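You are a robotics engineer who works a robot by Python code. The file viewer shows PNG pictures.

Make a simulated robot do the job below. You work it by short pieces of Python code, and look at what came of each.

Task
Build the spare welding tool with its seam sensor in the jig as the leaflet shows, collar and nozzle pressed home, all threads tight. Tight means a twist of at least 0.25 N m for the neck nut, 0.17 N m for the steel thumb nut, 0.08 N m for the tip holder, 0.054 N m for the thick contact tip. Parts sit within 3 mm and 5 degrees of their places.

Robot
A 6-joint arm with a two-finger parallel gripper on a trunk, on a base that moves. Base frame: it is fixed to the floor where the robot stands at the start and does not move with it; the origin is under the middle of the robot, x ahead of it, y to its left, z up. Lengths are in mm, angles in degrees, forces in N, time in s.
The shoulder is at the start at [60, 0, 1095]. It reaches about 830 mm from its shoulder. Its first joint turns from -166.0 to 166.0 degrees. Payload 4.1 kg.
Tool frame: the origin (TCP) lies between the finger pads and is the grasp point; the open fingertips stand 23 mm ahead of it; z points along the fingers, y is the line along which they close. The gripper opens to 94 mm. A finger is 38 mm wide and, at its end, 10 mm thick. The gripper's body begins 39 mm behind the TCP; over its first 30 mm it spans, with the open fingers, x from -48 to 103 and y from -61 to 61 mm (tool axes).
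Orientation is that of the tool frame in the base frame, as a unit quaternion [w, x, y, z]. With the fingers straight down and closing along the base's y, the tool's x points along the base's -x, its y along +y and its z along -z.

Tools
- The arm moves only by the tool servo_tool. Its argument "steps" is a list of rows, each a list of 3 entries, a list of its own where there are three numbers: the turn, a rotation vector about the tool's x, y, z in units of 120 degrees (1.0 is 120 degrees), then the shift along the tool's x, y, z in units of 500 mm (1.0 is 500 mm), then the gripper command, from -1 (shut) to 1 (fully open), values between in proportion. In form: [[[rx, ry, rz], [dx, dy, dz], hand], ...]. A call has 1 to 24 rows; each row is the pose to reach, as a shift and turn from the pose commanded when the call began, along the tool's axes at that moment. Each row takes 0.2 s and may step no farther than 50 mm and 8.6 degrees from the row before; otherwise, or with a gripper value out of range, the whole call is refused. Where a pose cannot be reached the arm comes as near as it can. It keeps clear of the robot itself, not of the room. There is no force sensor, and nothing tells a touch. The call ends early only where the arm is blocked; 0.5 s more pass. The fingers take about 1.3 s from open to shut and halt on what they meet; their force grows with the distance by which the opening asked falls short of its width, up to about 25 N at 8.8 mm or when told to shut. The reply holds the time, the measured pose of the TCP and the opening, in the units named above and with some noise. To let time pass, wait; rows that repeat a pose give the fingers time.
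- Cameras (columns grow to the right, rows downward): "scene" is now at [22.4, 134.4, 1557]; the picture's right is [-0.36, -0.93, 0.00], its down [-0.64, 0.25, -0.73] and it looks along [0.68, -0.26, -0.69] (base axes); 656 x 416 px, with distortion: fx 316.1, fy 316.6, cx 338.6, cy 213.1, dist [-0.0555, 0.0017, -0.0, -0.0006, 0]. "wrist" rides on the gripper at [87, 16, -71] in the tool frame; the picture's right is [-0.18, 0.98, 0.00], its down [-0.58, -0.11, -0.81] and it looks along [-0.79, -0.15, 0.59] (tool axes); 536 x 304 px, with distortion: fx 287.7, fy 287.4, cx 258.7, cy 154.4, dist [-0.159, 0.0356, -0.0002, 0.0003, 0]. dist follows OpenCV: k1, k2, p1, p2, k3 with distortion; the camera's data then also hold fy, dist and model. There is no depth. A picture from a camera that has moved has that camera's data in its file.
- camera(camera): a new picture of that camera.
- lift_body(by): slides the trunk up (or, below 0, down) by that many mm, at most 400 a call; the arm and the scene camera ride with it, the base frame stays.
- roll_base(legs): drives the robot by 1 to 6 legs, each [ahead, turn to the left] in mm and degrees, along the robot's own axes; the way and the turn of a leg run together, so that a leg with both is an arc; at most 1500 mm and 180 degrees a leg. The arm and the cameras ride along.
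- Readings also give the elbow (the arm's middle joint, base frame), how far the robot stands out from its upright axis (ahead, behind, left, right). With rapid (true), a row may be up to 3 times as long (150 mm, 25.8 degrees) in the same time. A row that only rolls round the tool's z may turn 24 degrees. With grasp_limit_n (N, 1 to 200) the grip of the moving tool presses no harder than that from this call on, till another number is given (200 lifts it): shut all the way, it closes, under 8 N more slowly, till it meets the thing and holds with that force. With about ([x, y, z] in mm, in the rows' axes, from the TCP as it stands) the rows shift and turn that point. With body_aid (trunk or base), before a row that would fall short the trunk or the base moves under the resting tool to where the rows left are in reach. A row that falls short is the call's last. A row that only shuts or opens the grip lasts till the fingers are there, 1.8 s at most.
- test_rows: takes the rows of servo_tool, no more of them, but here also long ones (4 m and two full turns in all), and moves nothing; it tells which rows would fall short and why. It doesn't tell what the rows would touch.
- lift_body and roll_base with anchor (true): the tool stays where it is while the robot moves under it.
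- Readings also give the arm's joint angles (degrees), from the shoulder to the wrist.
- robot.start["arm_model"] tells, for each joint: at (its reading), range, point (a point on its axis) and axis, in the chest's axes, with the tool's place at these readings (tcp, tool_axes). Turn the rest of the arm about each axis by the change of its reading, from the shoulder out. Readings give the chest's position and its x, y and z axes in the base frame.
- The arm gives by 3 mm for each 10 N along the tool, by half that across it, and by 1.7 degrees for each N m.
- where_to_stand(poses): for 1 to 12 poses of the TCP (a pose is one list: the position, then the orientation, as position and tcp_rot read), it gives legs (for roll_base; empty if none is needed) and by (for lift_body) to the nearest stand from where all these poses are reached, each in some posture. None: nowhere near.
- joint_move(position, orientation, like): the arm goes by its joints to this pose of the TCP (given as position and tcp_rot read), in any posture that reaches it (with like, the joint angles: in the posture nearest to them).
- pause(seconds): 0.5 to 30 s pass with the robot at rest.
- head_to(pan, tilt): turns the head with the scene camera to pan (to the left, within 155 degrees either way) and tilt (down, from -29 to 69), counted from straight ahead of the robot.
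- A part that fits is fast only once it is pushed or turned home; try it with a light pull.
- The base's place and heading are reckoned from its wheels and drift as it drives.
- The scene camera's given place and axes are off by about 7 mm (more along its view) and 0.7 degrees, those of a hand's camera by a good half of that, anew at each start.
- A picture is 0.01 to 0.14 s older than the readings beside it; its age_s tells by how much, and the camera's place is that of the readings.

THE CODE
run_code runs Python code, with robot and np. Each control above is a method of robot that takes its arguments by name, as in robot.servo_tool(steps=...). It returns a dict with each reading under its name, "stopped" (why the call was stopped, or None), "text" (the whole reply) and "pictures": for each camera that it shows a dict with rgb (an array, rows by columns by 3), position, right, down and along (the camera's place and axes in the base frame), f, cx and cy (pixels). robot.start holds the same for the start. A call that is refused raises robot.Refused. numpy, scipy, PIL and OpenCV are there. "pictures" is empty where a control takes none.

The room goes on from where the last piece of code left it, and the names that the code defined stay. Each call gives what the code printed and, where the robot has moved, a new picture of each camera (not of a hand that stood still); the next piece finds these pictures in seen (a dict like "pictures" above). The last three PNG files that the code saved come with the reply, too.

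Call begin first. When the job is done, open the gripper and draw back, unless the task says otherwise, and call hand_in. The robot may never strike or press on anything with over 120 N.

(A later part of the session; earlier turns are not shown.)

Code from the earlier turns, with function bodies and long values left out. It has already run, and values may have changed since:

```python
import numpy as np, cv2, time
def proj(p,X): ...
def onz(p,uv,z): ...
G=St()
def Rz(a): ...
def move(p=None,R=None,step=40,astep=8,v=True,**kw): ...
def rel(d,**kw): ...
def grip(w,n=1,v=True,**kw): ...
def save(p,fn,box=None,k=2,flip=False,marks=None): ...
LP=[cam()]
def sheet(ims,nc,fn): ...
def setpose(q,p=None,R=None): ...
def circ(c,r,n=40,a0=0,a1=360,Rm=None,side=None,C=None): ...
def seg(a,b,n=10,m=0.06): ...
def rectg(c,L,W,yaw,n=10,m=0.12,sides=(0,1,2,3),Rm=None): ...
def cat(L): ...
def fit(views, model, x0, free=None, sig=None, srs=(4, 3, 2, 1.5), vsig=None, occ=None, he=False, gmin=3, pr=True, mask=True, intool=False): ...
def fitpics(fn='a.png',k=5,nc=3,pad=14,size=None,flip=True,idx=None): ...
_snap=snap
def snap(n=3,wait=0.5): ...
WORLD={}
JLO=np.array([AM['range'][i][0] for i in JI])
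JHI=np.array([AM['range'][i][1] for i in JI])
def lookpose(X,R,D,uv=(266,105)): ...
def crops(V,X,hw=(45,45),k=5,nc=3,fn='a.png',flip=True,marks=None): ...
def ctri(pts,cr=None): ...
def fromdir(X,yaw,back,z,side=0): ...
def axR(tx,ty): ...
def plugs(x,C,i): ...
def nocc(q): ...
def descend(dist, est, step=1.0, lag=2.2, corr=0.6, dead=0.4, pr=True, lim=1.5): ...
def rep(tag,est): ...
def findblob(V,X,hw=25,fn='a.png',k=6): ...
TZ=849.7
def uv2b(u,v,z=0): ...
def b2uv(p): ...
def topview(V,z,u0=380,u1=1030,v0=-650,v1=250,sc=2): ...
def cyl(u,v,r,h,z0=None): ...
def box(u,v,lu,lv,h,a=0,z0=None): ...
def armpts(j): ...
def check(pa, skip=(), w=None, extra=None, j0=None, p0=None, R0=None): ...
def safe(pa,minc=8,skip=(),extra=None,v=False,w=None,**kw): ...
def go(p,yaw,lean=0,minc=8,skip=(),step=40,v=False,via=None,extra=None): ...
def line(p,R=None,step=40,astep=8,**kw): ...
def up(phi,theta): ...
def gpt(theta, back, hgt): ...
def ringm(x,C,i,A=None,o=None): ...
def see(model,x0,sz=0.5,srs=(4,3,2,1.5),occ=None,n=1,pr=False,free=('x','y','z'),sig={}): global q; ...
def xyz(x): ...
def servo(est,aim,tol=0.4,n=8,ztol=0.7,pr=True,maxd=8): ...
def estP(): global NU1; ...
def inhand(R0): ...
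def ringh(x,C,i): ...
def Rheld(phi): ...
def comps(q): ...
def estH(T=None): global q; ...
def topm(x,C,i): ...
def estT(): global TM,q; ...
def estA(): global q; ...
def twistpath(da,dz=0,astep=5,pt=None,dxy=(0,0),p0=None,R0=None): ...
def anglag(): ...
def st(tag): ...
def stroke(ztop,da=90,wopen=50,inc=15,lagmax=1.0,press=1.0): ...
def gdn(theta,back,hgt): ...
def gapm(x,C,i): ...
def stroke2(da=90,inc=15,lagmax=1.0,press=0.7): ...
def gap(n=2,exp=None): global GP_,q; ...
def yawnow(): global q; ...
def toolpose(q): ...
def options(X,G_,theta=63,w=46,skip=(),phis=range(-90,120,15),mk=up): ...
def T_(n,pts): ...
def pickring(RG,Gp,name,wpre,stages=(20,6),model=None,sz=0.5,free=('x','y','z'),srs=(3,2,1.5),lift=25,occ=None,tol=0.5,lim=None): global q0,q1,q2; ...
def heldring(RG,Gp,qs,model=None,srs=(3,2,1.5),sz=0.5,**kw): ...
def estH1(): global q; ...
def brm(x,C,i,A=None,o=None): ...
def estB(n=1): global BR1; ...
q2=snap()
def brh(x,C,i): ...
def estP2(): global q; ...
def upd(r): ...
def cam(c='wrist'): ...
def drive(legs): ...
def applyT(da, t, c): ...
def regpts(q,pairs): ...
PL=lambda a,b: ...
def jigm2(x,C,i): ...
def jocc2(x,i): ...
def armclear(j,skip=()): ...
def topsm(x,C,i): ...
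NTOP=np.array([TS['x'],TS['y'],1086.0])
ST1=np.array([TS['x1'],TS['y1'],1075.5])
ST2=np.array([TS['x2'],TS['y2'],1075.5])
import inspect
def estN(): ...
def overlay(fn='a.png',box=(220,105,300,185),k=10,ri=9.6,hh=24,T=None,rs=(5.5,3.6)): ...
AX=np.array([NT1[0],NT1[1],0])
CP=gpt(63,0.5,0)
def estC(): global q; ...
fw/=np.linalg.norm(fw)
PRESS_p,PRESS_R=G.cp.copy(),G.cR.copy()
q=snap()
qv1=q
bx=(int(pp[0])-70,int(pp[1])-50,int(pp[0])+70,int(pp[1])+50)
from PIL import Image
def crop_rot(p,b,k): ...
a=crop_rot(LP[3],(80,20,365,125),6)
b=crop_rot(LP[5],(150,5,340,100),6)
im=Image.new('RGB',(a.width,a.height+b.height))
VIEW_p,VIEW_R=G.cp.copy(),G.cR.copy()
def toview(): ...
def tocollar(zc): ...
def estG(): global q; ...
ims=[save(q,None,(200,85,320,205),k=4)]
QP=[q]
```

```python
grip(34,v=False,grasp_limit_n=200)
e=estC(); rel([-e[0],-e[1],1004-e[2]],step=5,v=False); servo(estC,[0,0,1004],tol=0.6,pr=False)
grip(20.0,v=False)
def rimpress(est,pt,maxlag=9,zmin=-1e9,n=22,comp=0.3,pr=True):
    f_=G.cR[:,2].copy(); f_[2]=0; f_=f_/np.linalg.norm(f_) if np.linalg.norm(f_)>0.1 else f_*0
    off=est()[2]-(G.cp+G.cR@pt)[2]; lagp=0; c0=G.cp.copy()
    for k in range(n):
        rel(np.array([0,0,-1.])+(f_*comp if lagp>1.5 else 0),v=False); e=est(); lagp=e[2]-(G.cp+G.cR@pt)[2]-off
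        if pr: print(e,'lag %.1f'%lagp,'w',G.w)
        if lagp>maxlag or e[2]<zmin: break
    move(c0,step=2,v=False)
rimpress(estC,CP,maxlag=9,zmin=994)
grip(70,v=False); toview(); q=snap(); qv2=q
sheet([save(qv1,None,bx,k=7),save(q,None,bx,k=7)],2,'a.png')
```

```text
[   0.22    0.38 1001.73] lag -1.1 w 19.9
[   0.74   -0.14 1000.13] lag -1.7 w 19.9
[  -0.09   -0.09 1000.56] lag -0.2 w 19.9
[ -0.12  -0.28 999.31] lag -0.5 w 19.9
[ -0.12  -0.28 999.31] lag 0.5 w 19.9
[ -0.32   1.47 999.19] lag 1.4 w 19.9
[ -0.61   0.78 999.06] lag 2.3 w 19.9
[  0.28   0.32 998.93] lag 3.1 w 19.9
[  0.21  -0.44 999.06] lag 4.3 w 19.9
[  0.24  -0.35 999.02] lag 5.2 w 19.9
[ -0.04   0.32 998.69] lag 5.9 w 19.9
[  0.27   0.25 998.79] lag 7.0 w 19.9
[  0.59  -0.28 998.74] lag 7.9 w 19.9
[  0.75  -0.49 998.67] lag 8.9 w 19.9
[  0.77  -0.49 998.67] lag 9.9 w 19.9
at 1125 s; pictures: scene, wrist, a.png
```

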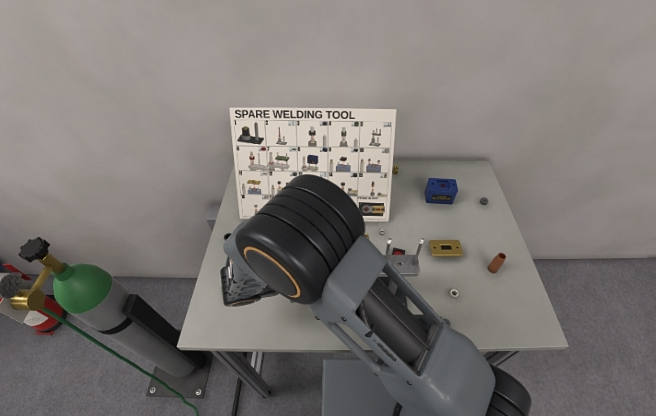

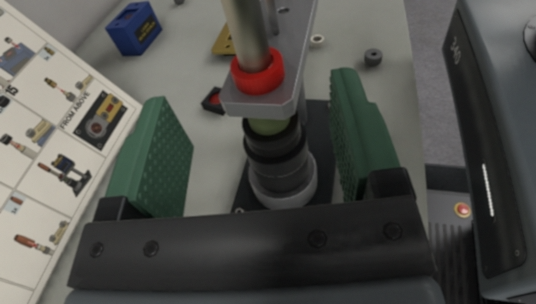

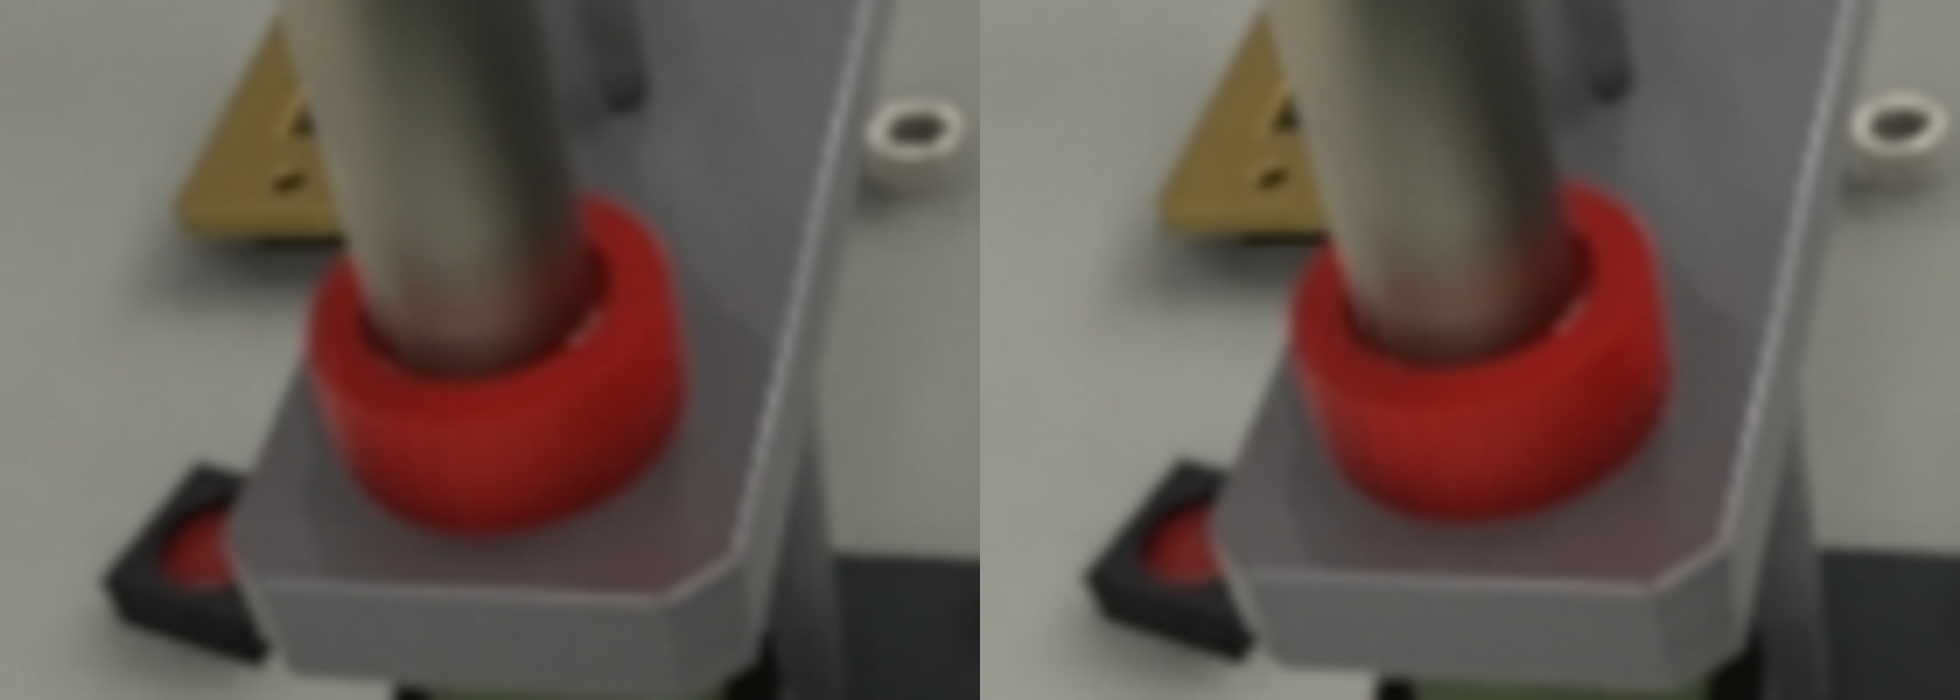

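```python
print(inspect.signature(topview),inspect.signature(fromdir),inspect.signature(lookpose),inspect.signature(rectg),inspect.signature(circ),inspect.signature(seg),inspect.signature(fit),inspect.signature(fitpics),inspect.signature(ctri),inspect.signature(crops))
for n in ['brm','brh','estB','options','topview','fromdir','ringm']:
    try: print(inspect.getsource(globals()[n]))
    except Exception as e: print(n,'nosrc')
GP0=uv2b(520,125,TZ+8)
line(G.cp+[0,0,0]-fw*30,up(-62,63),minc=5)
R=up(-60,63); p=GP0+[0,0,70]-R@gpt(63,0,0)
line(p,R,minc=10); q=snap(); GV=[q]; print(G.j)
sheet([save(q,None,(100,0,420,240),k=4)],1,'a.png')
```

```text
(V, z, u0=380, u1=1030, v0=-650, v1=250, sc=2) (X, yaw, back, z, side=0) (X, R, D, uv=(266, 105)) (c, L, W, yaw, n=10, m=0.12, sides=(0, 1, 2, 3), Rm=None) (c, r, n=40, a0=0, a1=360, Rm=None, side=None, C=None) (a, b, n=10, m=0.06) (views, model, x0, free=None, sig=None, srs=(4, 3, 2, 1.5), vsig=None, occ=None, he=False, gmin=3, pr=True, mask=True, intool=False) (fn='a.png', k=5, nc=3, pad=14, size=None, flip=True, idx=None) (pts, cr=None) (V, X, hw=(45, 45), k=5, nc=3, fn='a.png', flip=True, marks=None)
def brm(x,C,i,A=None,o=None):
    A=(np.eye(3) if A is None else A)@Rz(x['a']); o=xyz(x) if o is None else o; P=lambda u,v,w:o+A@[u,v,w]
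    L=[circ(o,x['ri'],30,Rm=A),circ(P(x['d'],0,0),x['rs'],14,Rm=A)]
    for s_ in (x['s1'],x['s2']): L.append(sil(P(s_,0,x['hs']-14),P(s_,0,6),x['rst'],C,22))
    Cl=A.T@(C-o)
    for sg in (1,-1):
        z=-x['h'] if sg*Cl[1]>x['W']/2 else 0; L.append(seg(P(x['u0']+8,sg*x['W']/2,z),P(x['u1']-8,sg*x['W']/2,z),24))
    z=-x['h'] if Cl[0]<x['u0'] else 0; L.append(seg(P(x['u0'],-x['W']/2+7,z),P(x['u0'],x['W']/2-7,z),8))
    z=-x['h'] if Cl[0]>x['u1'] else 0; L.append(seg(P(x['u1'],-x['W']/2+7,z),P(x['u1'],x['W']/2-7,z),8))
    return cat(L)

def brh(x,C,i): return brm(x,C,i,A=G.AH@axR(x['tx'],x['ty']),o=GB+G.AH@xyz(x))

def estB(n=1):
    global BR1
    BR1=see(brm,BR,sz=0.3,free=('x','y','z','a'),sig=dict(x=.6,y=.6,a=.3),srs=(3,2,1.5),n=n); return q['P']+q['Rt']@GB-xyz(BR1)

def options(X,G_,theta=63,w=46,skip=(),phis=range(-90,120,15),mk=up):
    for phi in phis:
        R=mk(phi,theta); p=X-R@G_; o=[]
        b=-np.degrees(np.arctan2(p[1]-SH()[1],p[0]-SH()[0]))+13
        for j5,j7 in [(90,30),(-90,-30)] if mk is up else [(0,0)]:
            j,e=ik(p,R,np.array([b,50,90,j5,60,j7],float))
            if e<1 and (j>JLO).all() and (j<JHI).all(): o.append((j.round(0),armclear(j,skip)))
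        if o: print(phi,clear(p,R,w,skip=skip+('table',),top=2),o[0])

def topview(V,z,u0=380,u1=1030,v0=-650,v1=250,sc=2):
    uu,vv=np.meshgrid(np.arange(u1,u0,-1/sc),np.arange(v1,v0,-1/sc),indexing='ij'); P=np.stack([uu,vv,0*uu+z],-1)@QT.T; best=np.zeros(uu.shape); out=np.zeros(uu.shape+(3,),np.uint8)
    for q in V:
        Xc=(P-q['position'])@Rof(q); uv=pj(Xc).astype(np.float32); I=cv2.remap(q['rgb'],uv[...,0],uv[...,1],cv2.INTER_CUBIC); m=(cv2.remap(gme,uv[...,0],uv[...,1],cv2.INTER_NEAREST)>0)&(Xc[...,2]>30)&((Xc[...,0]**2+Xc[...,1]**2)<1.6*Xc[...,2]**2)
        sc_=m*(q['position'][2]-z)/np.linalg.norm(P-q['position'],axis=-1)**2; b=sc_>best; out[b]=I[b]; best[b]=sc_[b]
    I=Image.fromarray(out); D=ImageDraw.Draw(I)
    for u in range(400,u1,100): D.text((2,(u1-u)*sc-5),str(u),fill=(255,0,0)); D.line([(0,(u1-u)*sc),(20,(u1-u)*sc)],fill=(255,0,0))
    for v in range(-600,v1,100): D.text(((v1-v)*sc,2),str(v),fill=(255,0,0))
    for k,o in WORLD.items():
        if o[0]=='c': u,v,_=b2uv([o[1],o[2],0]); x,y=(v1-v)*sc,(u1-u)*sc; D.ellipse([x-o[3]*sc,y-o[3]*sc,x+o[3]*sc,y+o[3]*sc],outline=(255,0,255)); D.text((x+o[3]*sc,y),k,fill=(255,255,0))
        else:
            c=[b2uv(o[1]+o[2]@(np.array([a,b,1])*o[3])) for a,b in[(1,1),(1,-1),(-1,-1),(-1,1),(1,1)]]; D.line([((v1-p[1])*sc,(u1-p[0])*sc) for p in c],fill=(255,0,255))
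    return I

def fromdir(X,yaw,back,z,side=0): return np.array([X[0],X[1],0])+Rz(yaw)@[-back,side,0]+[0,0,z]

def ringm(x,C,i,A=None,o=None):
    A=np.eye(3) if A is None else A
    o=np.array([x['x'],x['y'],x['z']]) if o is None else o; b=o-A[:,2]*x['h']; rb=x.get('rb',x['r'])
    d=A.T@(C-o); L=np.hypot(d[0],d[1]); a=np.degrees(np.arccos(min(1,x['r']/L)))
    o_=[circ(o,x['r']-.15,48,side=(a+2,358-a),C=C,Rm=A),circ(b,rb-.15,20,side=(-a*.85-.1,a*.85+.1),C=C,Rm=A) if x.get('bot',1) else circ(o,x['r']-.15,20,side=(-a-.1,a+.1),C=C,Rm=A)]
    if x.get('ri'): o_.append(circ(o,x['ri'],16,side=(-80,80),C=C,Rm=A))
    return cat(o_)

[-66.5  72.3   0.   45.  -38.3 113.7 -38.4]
at 1128 s; pictures: scene, wrist, a.png
```

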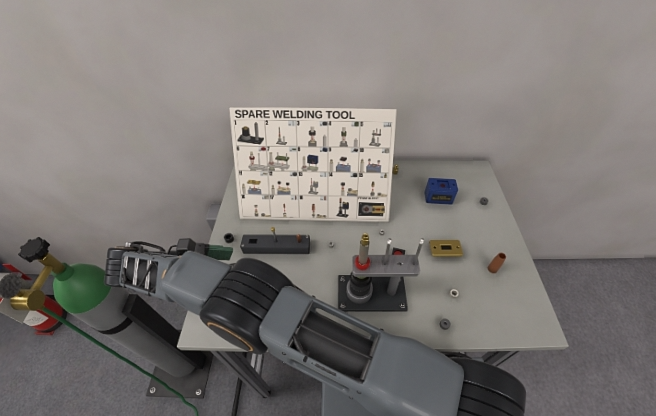

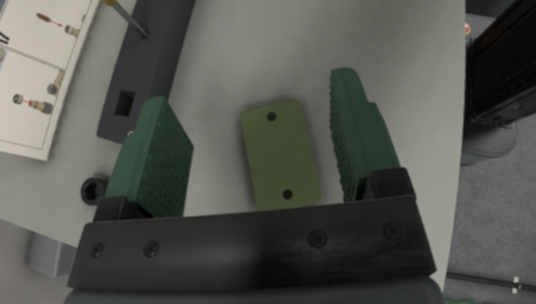

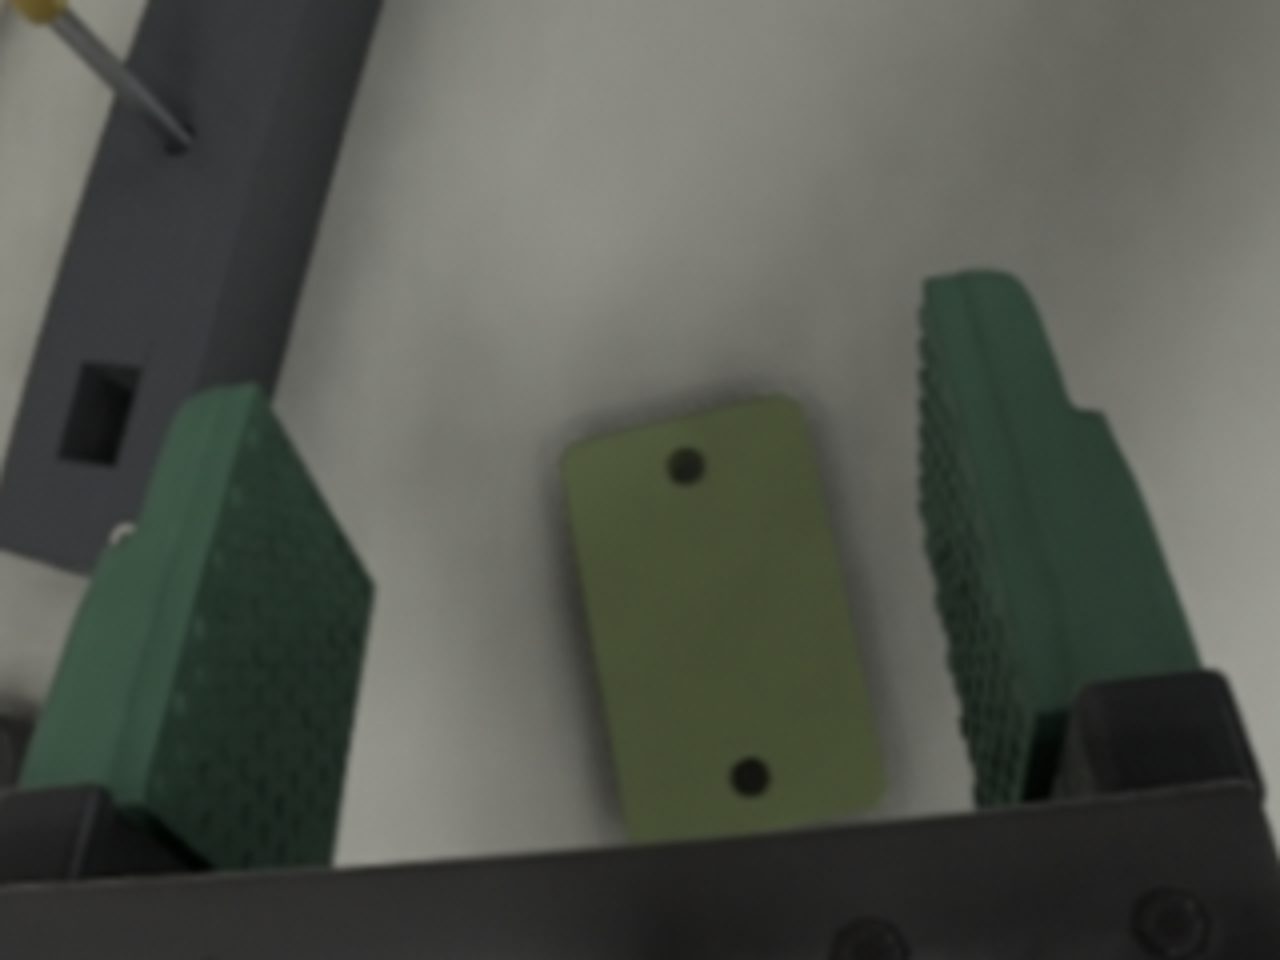

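```python
s=cam('scene')
print(b2uv(onz(s,(180,378),0)),b2uv(onz(s,(172,372),0)))
b=onz(s,(176,372),0)
for z in range(0,1300,100): print(z,proj(s,np.array([b+[0,0,z]]))[0],end='; ')
print(); print('wrist',[b2uv(a) for a in armpts(G.j[[0,1,3,4,5,6]] if len(G.j)==7 else G.j)[0][::8]] if False else b2uv(G.p-G.R[:,2]*250), b2uv(G.p))
sheet([save(s,None,(0,200,300,416),k=4)],1,'a.png')
```

```text
[508.79 604.31   0.  ] [533.17 649.51   0.  ]
0 [176. 372.]; 100 [166.78 366.2 ]; 200 [156.48 359.68]; 300 [144.91 352.3 ]; 400 [131.82 343.88]; 500 [116.91 334.19]; 600 [ 99.81 322.94]; 700 [ 80.01 309.75]; 800 [ 56.89 294.09]; 900 [ 29.68 275.27]; 1000 [ -2.63 252.34]; 1100 [-41.17 224.02]; 1200 [-86.97 188.65]; 
wrist [ 456.51  353.85 1065.73] [518.39 139.93 952.1 ]
at 1128 s; pictures: a.png
```

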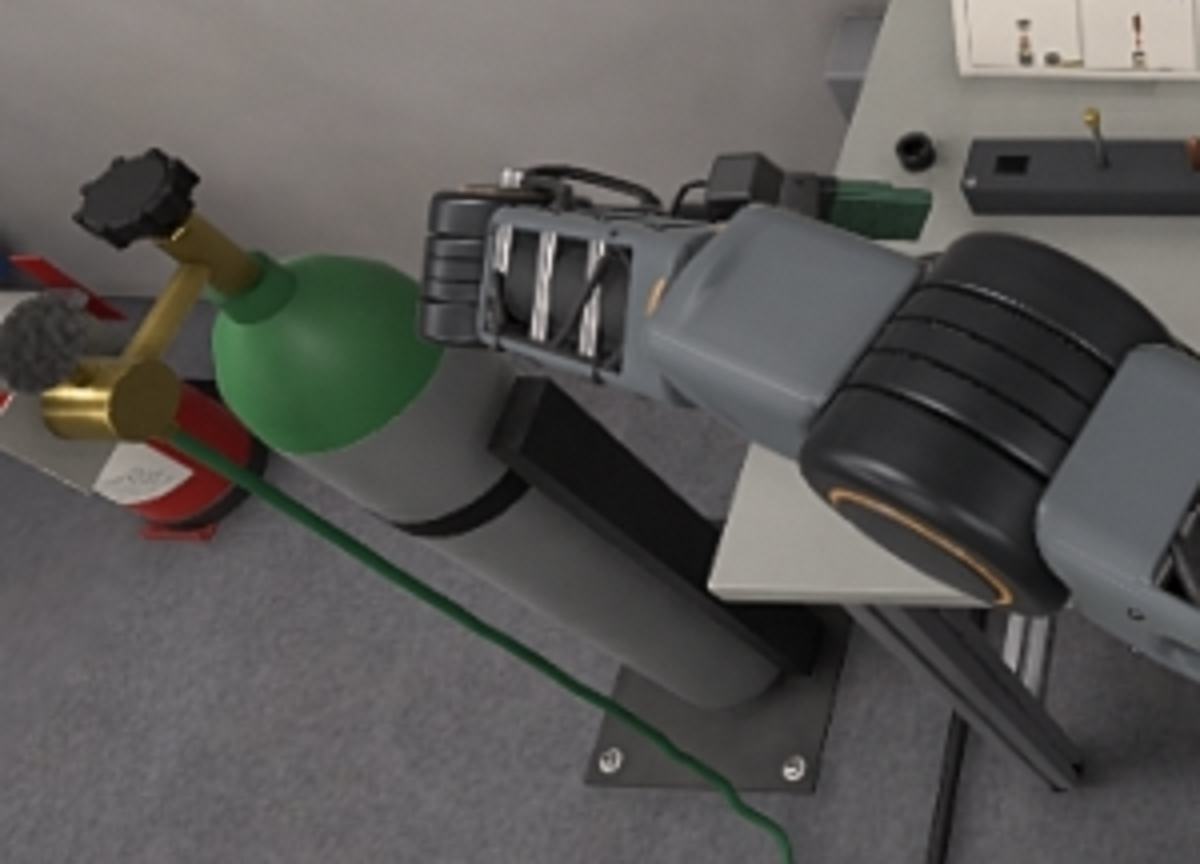

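```python
WORLD['gas']=cyl(560,620,120,140)
def plm(x,C,i,A=None,o=None):
    A=(np.eye(3) if A is None else A)@Rz(x['a']); o=xyz(x) if o is None else o; P=lambda u,v,w:o+A@[u,v,w]
    L=[circ(P(s*x['d']/2,0,0),x['rh'],20,Rm=A) for s in(1,-1)]; Cl=A.T@(C-o); c=x.get('c',6)
    for sg in (1,-1):
        z=-x['h'] if sg*Cl[1]>x['W']/2 else 0; L.append(seg(P(-x['L']/2+c,sg*x['W']/2,z),P(x['L']/2-c,sg*x['W']/2,z),20))
        z=-x['h'] if sg*Cl[0]>x['L']/2 else 0; L.append(seg(P(sg*x['L']/2,-x['W']/2+c,z),P(sg*x['L']/2,x['W']/2-c,z),12))
    return cat(L)
h1=onz(q,(271.3,116.3),TZ+8); h2=onz(q,(287.3,194),TZ+8); print(h1,h2,np.linalg.norm(h1-h2))
c=(h1+h2)/2; a=np.degrees(np.arctan2(*(h1-h2)[[1,0]])); print(a)
fw=Rz(a)@[1,0,0]; R=up(a,63)
for d,z in [(-75,70),(-25,35)]:
    line(c+fw*d+[0,0,z]-R@gpt(63,0,0),R,minc=10); GV.append(snap())
GPL=dict(x=c[0],y=c[1],z=c[2],a=a,d=60,rh=3.5,L=80,W=46,h=8)
GPL=fit(GV,plm,GPL,free=['x','y','z','a','d','rh','L','W','h'],srs=(5,3,2,1.5),vsig=(0.3,0.04)); fitpics(k=5)
```

```text
[492.06 218.35 857.7 ] [457.32 267.22 857.7 ] 59.94822407003178
-54.59357823763716
Traceback (most recent call last):
  File "code129", line 13, in <module>
    line(c+fw*d+[0,0,z]-R@gpt(63,0,0),R,minc=10); GV.append(snap())
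    ~~~~^^^^^^^^^^^^^^^^^^^^^^^^^^^^^^^^^^^^^^^^
Unsafe: ((69.8, 'gplate', 0), (141.2, 'neck/arm'), array([-72.63,  88.38,  12.76, -44.36, 125.06, -50.25]), np.float64(-13.3), np.float64(18.8))
at 1128 s; pictures: none, as the robot has not moved
```

```python
print(JLO,JHI)
for th in (63,55,45):
    print('pick',th); options(c+[0,0,-7],gpt(th,0,0),th,w=60,skip=('gplate',),phis=[a,a+180])
SC=(ST1+ST2)/2
for th in (63,55,45):
  for z in (1085,988):
    print('place',th,z); options(np.r_[SC[:2],z],gpt(th,0,0),th,w=48,skip=('bracket',),phis=[103.43,-76.57])
```

```text
[-164.  -84.    2. -164. -115. -172.] [164. 118. 147. 164. 115. 172.]
pick 63
-54.59357823763716 [(61.7, 'rack'), (103.3, 'ins')] (array([-68.,  78.,  47., -40., 105., -36.]), (66.2, 'table/arm'))
125.40642176236284 [(20.5, 'rack'), (25.4, 'tip')] (array([-35.,  53., 105.,  91.,  60.,  26.]), (27.7, 'tip/arm'))
pick 55
-54.59357823763716 [(59.9, 'rack'), (102.4, 'liner')] (array([-67.,  72.,  56., -36.,  96., -34.]), (82.8, 'table/arm'))
125.40642176236284 [(28.7, 'rack'), (32.1, 'liner')] (array([-37.,  50., 105.,  87.,  52.,  31.]), (45.3, 'liner/arm'))
pick 45
-54.59357823763716 [(58.1, 'rack'), (97.9, 'liner')] (array([-65.,  65.,  65., -31.,  85., -34.]), (103.8, 'table/arm'))
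125.40642176236284 [(35.6, 'rack'), (40.1, 'liner')] (array([-40.,  47., 105.,  78.,  43.,  42.]), (53.4, 'liner/arm'))
place 63 1085
103.43 [(30.4, 'st2'), (35.9, 'st1')] (array([ 24.,   2., 133.,  55.,  86.,  40.]), (127.7, 'st2/arm'))
-76.57 [(7.8, 'neck'), (30.2, 'st1')] (array([-37.,   9., 124., -46.,  94., -36.]), (82.2, 'neck/arm'))
place 63 988
103.43 [(1.9, 'st2'), (18.5, 'post')] (array([ 24.,  18., 136.,  57.,  76.,  25.]), (85.4, 'st2/arm'))
-76.57 [(-8.6, 'neck'), (-0.2, 'red')] (array([-37.,  23., 127., -46.,  83., -24.]), (30.4, 'neck/arm'))
place 55 1085
103.43 [(32.4, 'st2'), (35.3, 'st1')] (array([ 21.,  -2., 133.,  51.,  81.,  46.]), (132.0, 'st2/arm'))
-76.57 [(19.5, 'neck'), (32.2, 'st1')] (array([-34.,   5., 125., -42.,  89., -39.]), (91.9, 'neck/arm'))
place 55 988
103.43 [(-1.3, 'st2'), (18.5, 'post')] (array([ 21.,  13., 137.,  55.,  70.,  30.]), (74.9, 'st2/arm'))
-76.57 [(-8.8, 'neck'), (-1.4, 'st1')] (array([-34.,  18., 129., -44.,  77., -28.]), (21.9, 'neck/arm'))
place 45 1085
103.43 [(33.9, 'st1'), (34.5, 'st2')] (array([ 16.,  -6., 132.,  45.,  75.,  53.]), (137.7, 'st2/arm'))
-76.57 [(33.5, 'neck'), (34.2, 'st1')] (array([-31.,   0., 125., -38.,  83., -44.]), (105.5, 'neck/arm'))
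place 45 988
103.43 [(-1.0, 'st2'), (18.5, 'post')] (array([ 16.,   7., 138.,  50.,  62.,  38.]), (64.1, 'st2/arm'))
-76.57 [(-8.1, 'neck'), (-1.2, 'st1')] (array([-31.,  13., 131., -40.,  69., -33.]), (17.3, 'neck/arm'))
at 1128 s; pictures: none, as the robot has not moved
```

```python
ph=np.array([c[0],c[1],1080.])
line(G.cp+[0,0,60],up(-60,45),minc=10)
line(ph,up(-60,5),minc=20)
for phi in (0,60,125.4): line(ph,up(phi,5),minc=20,astep=8)
print(G.j)
fw=Rz(a+180)@[1,0,0]
R=up(a+180,40); line(c-fw*20+[0,0,110]-R@gpt(63,0,0),R,minc=15); GV.append(snap())
R=up(a+180,63)
for d,z in [(-60,80),(-12,40)]:
    line(c+fw*d+[0,0,z]-R@gpt(63,0,0),R,minc=10); GV.append(snap()); print(G.j)
GPL=dict(x=c[0],y=c[1],z=c[2],a=a+180,d=60,rh=3.5,L=80,W=46,h=8)
GPL=fit(GV,plm,GPL,free=['x','y','z','a','d','rh','L','W','h'],srs=(5,3,2,1.5),vsig=(0.3,0.04)); fitpics(k=5,nc=4)
```

```text
Traceback (most recent call last):
  File "code131", line 4, in <module>
    for phi in (0,60,125.4): line(ph,up(phi,5),minc=20,astep=8)
                             ~~~~^^^^^^^^^^^^^^^^^^^^^^^^^^^^^^
Unsafe: ((150.8, 'liner', 11), (196.0, 'neck/arm'), array([ -54.74,   24.83,   89.67,   -0.82,   60.55, -171.35]), np.float64(0.6), np.float64(8.1))
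at 1133 s; pictures: scene, wrist
```

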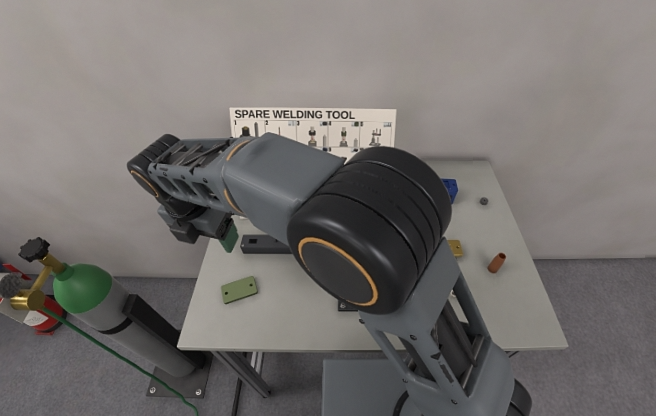

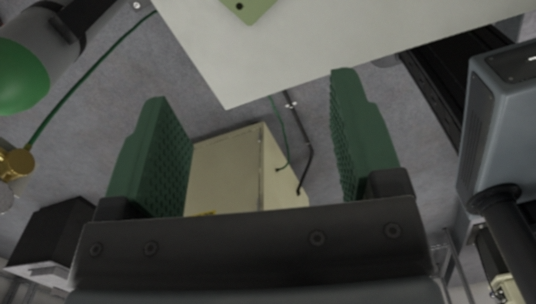

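```python
for phi in (-60,-120,-180,-234.6): line(ph,up(phi,5),minc=20,astep=8)
print(G.j)
fw=Rz(a+180)@[1,0,0]
R=up(a+180,40); line(c-fw*20+[0,0,110]-R@gpt(63,0,0),R,minc=15); GV.append(snap()); print(G.j)
R=up(a+180,63)
for d,z in [(-50,80),(-12,40)]:
    line(c+fw*d+[0,0,z]-R@gpt(63,0,0),R,minc=10); GV.append(snap()); print(G.j)
GPL=dict(x=c[0],y=c[1],z=c[2],a=a+180,d=60,rh=3.5,L=80,W=46,h=8)
GPL=fit(GV,plm,GPL,free=['x','y','z','a','d','rh','L','W','h'],srs=(5,3,2,1.5),vsig=(0.3,0.04)); fitpics(k=5,nc=4)
```

```text
[-52.7  26.3   0.   87.4   4.8  63.9 118.7]
Traceback (most recent call last):
  File "code132", line 4, in <module>
    R=up(a+180,40); line(c-fw*20+[0,0,110]-R@gpt(63,0,0),R,minc=15); GV.append(snap()); print(G.j)
                                                                               ~~~~^^
  File "code26", line 8, in snap
    def snap(n=3,wait=0.5): return setpose(_snap(n,wait))
                                   ~~~~~~~^^^^^^^^^^^^^^^
ValueError: matmul: Input operand 1 does not have enough dimensions (has 0, gufunc core with signature (n?,k),(k,m?)->(n?,m?) requires 1)
at 1143 s; pictures: scene, wrist
```

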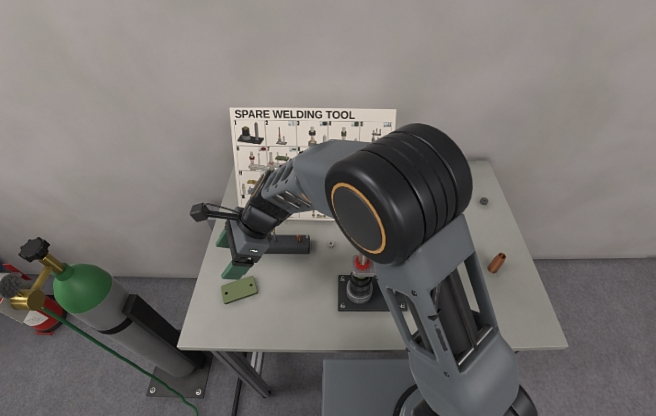

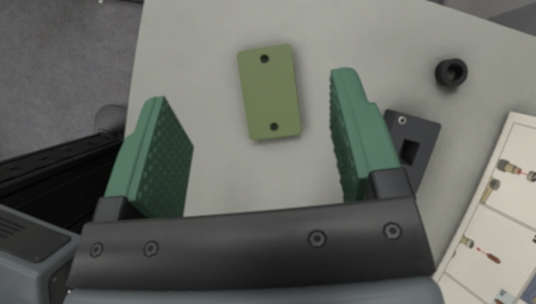

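```python
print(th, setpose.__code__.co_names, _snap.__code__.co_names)
for k_ in (qv1,qv2,GV[0]): print(k_['Rt'].T@(k_['position']-k_['P']))
th=qv2['Rt'].T@(qv2['position']-qv2['P']); TH_CAM=th.copy()
import dis,types
used=set()
def names(co):
    for ins in dis.get_instructions(co):
        if ins.opname=='LOAD_GLOBAL': used.add(ins.argval)
    for k in co.co_consts:
        if isinstance(k,types.CodeType): names(k)
for k,v in list(globals().items()):
    if isinstance(v,types.FunctionType): names(v.__code__)
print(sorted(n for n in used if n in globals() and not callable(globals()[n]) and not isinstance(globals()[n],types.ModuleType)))
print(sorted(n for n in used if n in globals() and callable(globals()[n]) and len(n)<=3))
```

```text
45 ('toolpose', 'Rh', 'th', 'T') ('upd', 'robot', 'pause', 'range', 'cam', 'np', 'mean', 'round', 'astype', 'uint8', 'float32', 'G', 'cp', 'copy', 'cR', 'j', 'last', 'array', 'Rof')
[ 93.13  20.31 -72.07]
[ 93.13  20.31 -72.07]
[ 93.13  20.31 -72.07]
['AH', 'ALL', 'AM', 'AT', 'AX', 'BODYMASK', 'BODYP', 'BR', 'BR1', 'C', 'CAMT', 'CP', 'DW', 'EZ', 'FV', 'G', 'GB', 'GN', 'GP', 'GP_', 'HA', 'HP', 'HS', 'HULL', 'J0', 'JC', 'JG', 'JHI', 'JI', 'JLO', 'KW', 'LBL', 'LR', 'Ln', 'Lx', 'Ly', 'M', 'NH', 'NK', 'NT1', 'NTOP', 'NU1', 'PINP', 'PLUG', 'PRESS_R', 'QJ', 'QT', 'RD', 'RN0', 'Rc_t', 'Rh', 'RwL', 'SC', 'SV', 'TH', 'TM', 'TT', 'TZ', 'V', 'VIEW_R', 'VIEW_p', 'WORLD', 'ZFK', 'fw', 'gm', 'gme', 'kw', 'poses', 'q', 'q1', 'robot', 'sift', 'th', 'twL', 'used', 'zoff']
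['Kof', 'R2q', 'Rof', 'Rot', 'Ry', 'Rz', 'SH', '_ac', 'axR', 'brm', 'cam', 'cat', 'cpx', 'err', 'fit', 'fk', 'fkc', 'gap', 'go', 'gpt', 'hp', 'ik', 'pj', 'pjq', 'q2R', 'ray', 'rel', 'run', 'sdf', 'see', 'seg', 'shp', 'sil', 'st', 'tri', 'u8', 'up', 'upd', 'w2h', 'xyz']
at 1143 s; pictures: none, as the robot has not moved
```

```python
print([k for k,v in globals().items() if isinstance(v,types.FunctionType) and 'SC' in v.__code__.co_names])
GV.append(snap()); print(G.j)
R=up(a+180,63)
for d,z in [(-50,80),(-12,40)]:
    line(c+fw*d+[0,0,z]-R@gpt(63,0,0),R,minc=10); GV.append(snap()); print(G.j)
GPL=dict(x=c[0],y=c[1],z=c[2],a=a+180,d=60,rh=3.5,L=80,W=46,h=8)
GPL=fit(GV,plm,GPL,free=['x','y','z','a','d','rh','L','W','h'],srs=(5,3,2,1.5),vsig=(0.3,0.04)); fitpics(k=5,nc=4)
```

```text
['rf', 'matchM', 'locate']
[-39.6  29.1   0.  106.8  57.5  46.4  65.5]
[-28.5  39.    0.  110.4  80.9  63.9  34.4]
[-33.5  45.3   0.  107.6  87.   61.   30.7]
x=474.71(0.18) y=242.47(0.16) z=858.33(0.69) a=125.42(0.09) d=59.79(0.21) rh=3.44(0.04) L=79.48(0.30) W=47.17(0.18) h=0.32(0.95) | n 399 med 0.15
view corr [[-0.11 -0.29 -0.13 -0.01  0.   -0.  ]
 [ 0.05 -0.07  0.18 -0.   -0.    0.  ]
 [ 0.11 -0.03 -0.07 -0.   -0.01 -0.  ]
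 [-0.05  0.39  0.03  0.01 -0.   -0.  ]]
at 1146 s; pictures: scene, wrist, a.png
```

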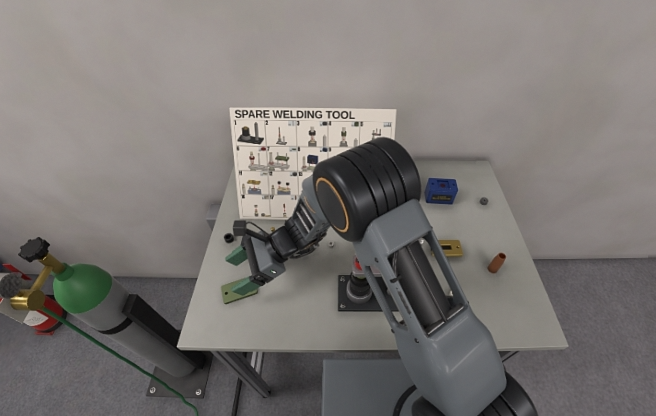

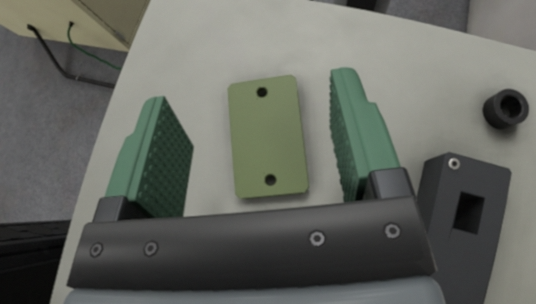

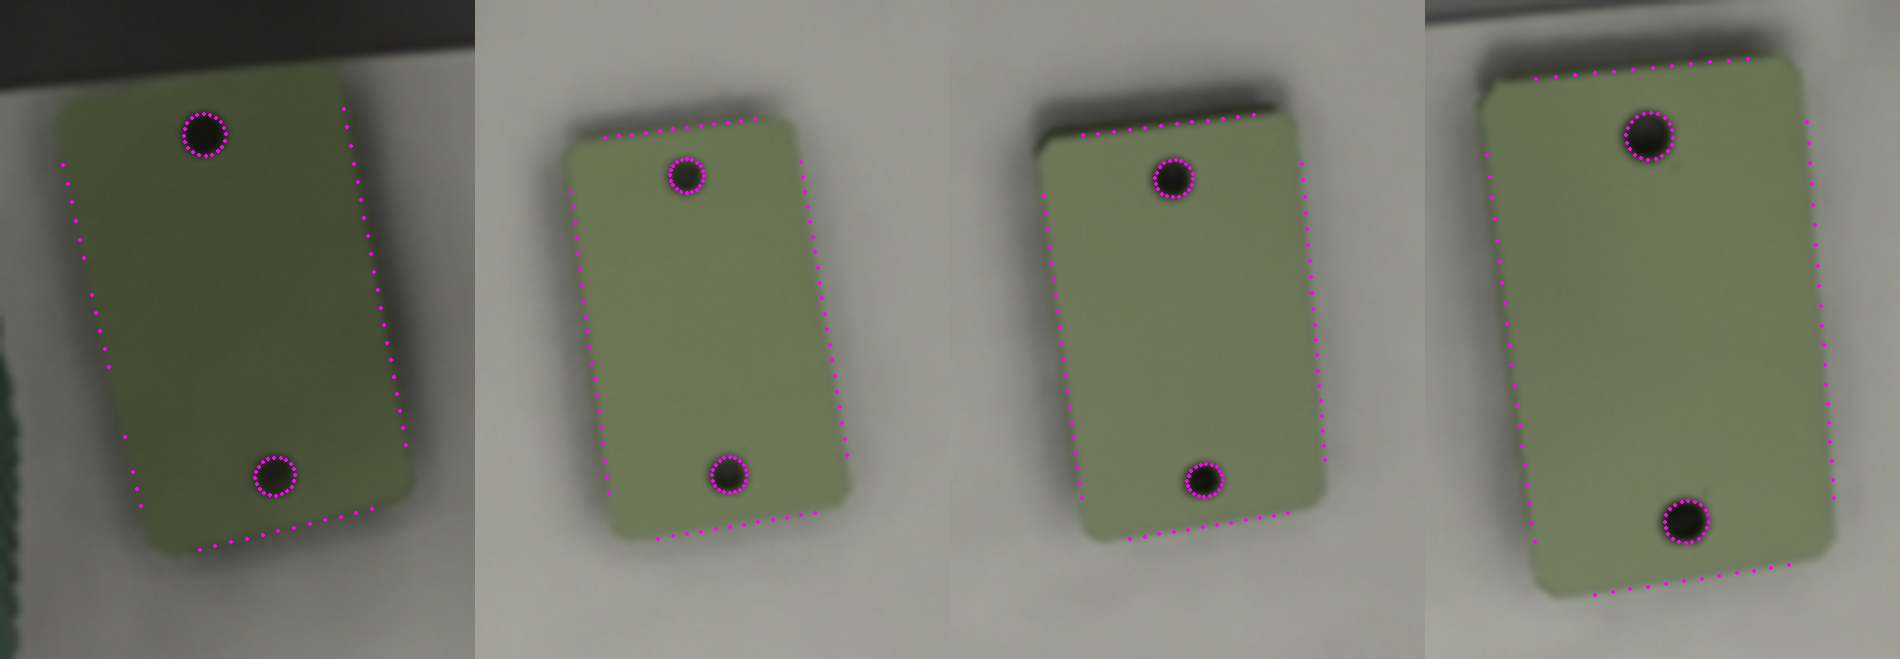

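```python
GPL.update(d=60,L=79.8,W=47.3,h=0.3,z=857.7,rh=3.45)
GG=gpt(63,-8,6.6)
grip(62,v=False)
xr=pickring(GPL,GG,'gplate',53,model=plm,free=('x','y','z','a'),sz=0.3)
def heldpl(X0,Gp,qs,model=None,free=('x','y','z','a','tx','ty'),sig=None,srs=(3,2,1.5),occ=None,**kw):
    model=model or plm; x0=dict(X0); x0.update(x=0,y=0,z=0,tx=0,ty=0); x0.update(kw); sg=dict(z=0.7,tx=0.5,ty=0.5); sg.update(sig or {})
    x=fit(qs,lambda x,C,i:model(x,C,i,A=G.AH@axR(x['tx'],x['ty']),o=Gp+G.AH@xyz(x)),x0,free=list(free),sig=sg,intool=True,srs=srs,occ=occ)
    return Gp+G.AH@xyz(x),G.AH@axR(x['tx'],x['ty'])@Rz(x['a']),x
HP,HM,xh=heldpl(xr,GG,[q2]); HA=HM[:,2]; print(HP,HM); fitpics(k=6)
```

```text
at [-0.5   0.09 -0.68] [475.33 241.71 857.41]
grip p [485.85 226.47 879.2 ] yaw -54.6 w 46.8 e [1.78 0.32 1.86] ea [ 0.09  0.14 -0.04] j [-34.1  52.5 105.   90.1  60.6  25.5]
x=0.35(0.10) y=-0.68(0.07) z=0.22(0.30) a=124.99(0.15) tx=0.08(0.41) ty=-0.10(0.40) | n 76 med 0.12
[-9.64 -0.11 25.96] [[ 0.45  0.    0.89]
 [ 0.01 -1.   -0.  ]
 [ 0.89  0.01 -0.45]]
at 1160 s; pictures: scene, wrist, a.png
```

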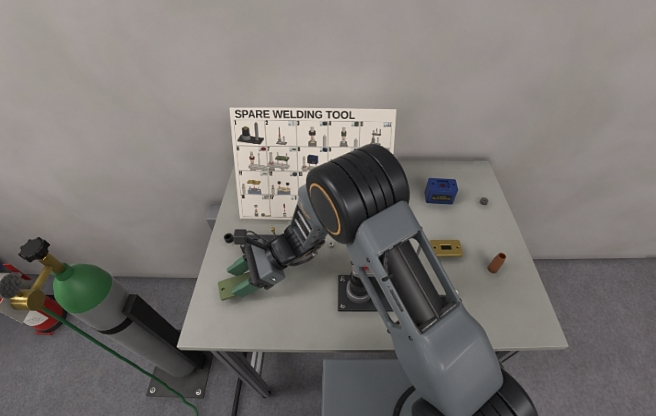

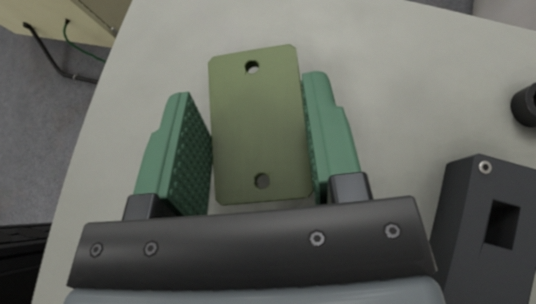

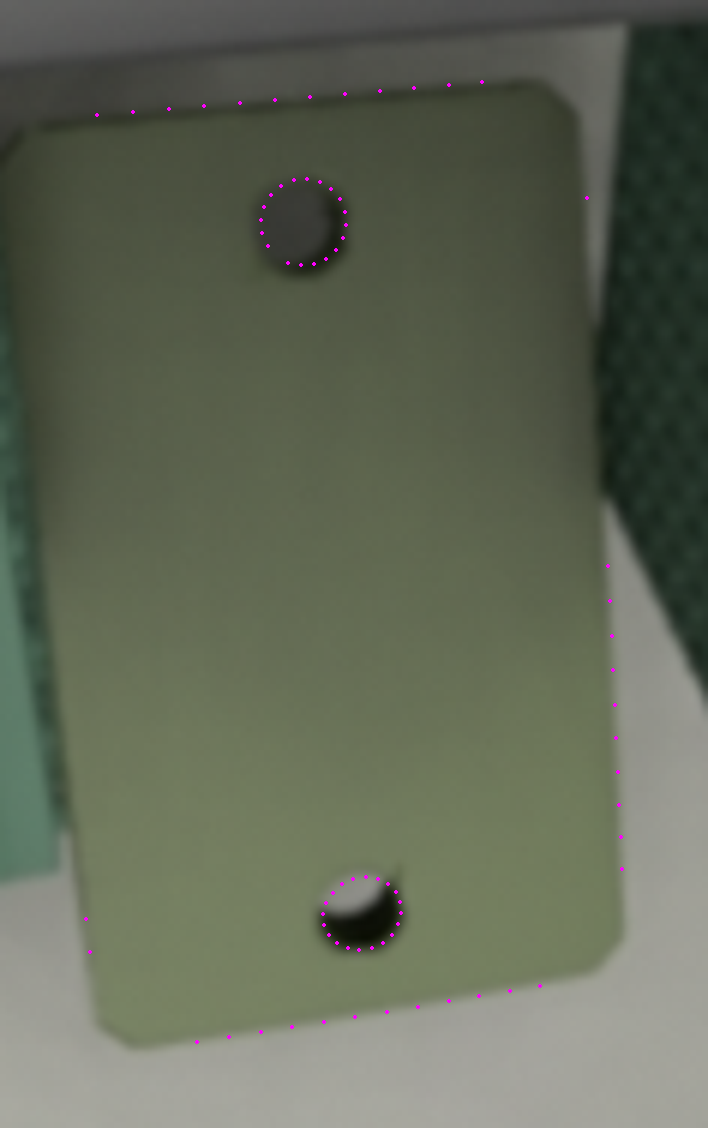

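```python
line(G.cp+[0,0,120],minc=10); qa=snap()
line(np.r_[G.cp[:2]+[10,-30],1150],minc=10); qb=snap()
HP,HM,xh=heldpl(xr,GG,[qa,qb],sig=dict(z=2,tx=3,ty=3),srs=(4,3,2,1.5)); HA=HM[:,2]; print(HP,HM); fitpics(k=6)
```

```text
x=0.57(0.09) y=-0.26(0.05) z=0.04(0.47) a=125.60(0.12) tx=1.59(0.76) ty=1.71(0.54) | n 156 med 0.26
[-9.7   0.31 26.23] [[ 0.45  0.03  0.89]
 [-0.   -1.    0.04]
 [ 0.9  -0.02 -0.45]]
at 1163 s; pictures: scene, wrist, a.png
```

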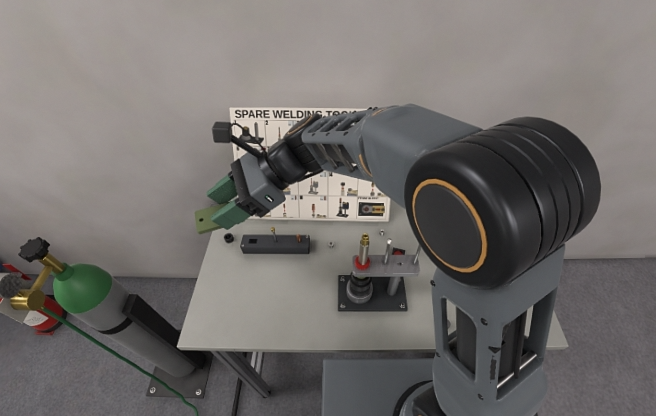

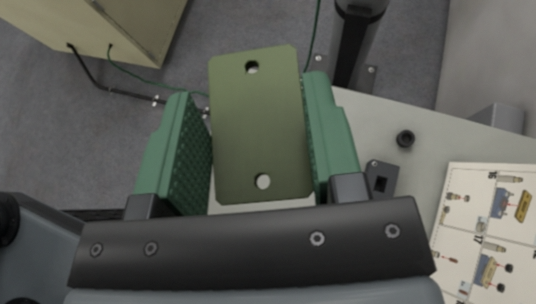

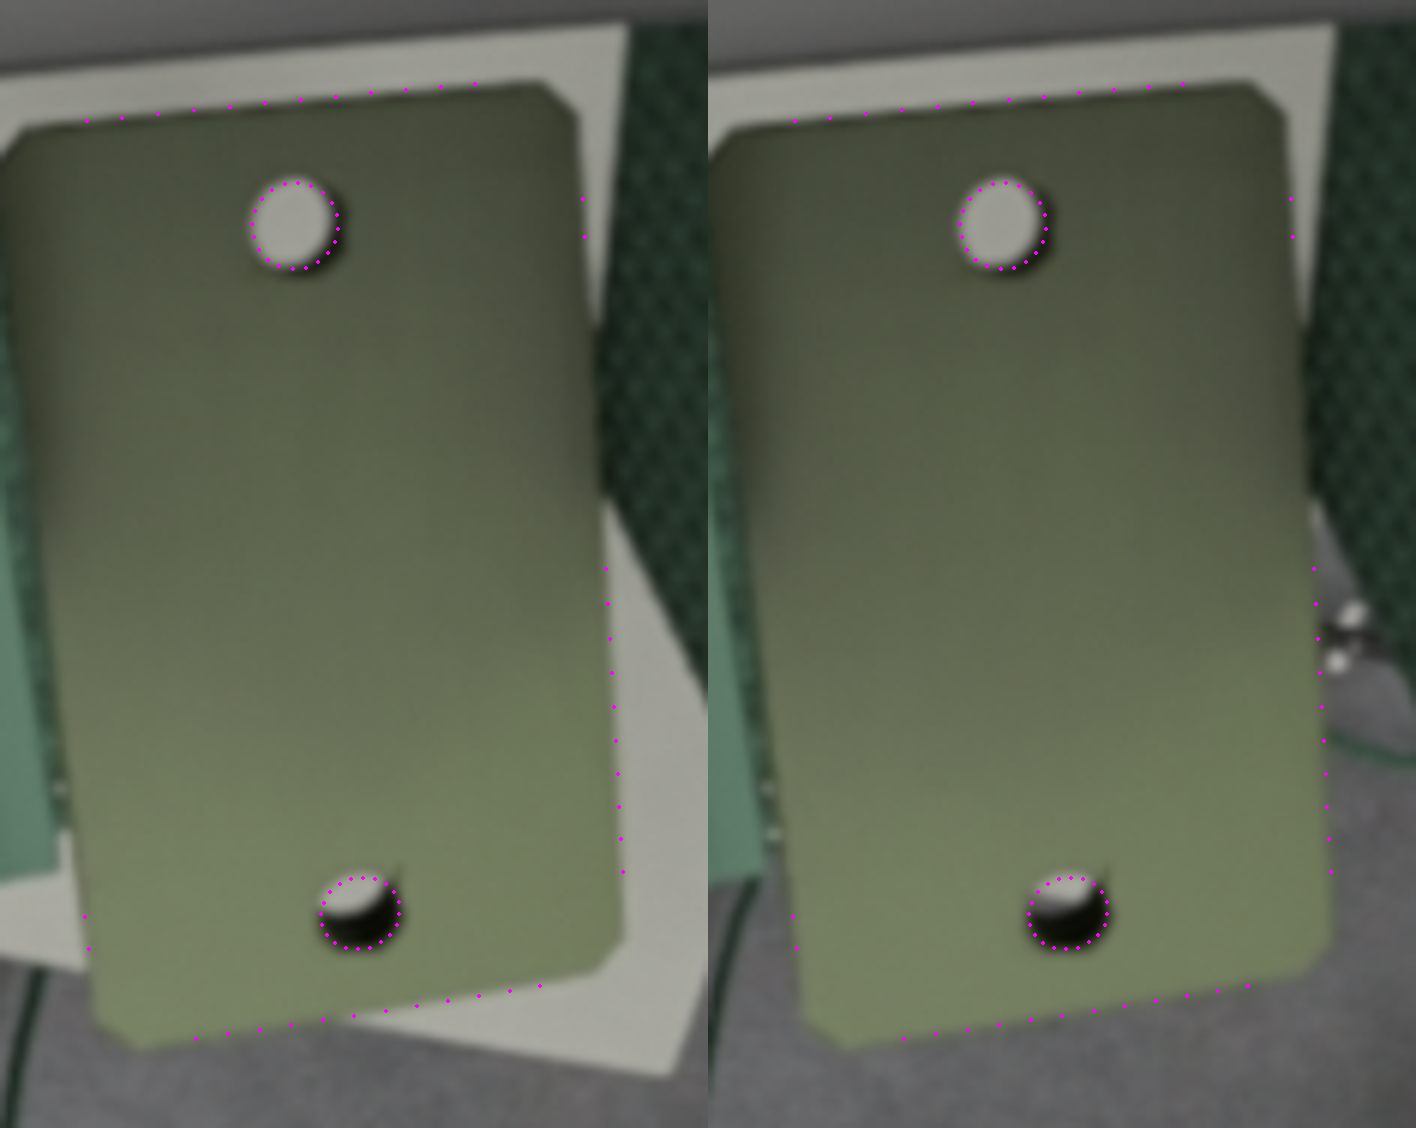

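```python
def plh(x,C,i,A=None,o=None):
    A=(np.eye(3) if A is None else A)@Rz(x['a']); o=xyz(x) if o is None else o; P=lambda u,v,w:o+A@[u,v,w]; L=[]; Cl=A.T@(C-o); c=x.get('c',6)
    for s in (1,-1):
        d=Cl-[s*x['d']/2,0,0]; off=np.hypot(d[0],d[1])/d[2]*x['t']; a_=np.degrees(np.arccos(min(1,off/2/x['rh'])))*.85
        L+=[circ(P(s*x['d']/2,0,0),x['rh'],14,side=(-a_,a_),C=C,Rm=A),circ(P(s*x['d']/2,0,-x['t']),x['rh'],14,side=(180-a_,180+a_),C=C,Rm=A)]
        if x.get('far',1) and s==1: L.append(circ(P(s*x['d']/2,0,0),x['rh'],10,side=(125,235),C=C,Rm=A))
    for sg in (1,-1):
        L.append(seg(P(-x['L']/2+c,sg*x['W']/2,0),P(x['L']/2-c,sg*x['W']/2,0),20)); L.append(seg(P(sg*x['L']/2,-x['W']/2+c,0),P(sg*x['L']/2,x['W']/2-c,0),12))
    return cat(L)
HP,HM,xh=heldpl(xr,GG,[qa],model=plh,free=('x','y','z','a','tx','ty','rh','t','L','W'),sig=dict(z=0.7,tx=.3,ty=.3,t=1),srs=(3,2,1.5),rh=3.8,t=8,x=.5,y=-.4); HA=HM[:,2]; print(HP,HM); fitpics(k=6)
def Rfor(yaw):  # tool orientation that puts the held frame HM level at this yaw
    return Rz(yaw)@HM.T
SCT=(ST1+ST2)/2; YJ=np.degrees(np.arctan2(*(ST1-ST2)[[1,0]])); print(YJ)
R=Rfor(YJ); p=SCT+[0,0,60]-R@HP
line(p+[0,0,20],R,minc=15); line(p,R,minc=15); q=snap(); print(G.j)
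sheet([save(q,None,(170,20,360,220),k=5,marks=proj(q,np.r_[circ(ST1,3,12)[0],circ(ST2,3,12)[0],circ(NTOP,5.5,20)[0]]))],1,'b.png')
```

```text
x=0.31(0.09) y=-0.29(0.06) z=-0.44(0.28) a=125.18(0.11) tx=0.07(0.28) ty=0.14(0.27) rh=3.76(0.05) t=7.36(0.25) L=79.91(0.19) W=47.98(0.20) | n 103 med 0.08
[-10.07   0.08  26.56] [[ 0.45  0.    0.89]
 [ 0.   -1.    0.  ]
 [ 0.89  0.   -0.45]]
103.35722098759096
[ 24.9  -2.6   0.  128.7  54.3  92.1  46.9]
at 1167 s; pictures: scene, wrist, a.png, b.png
```

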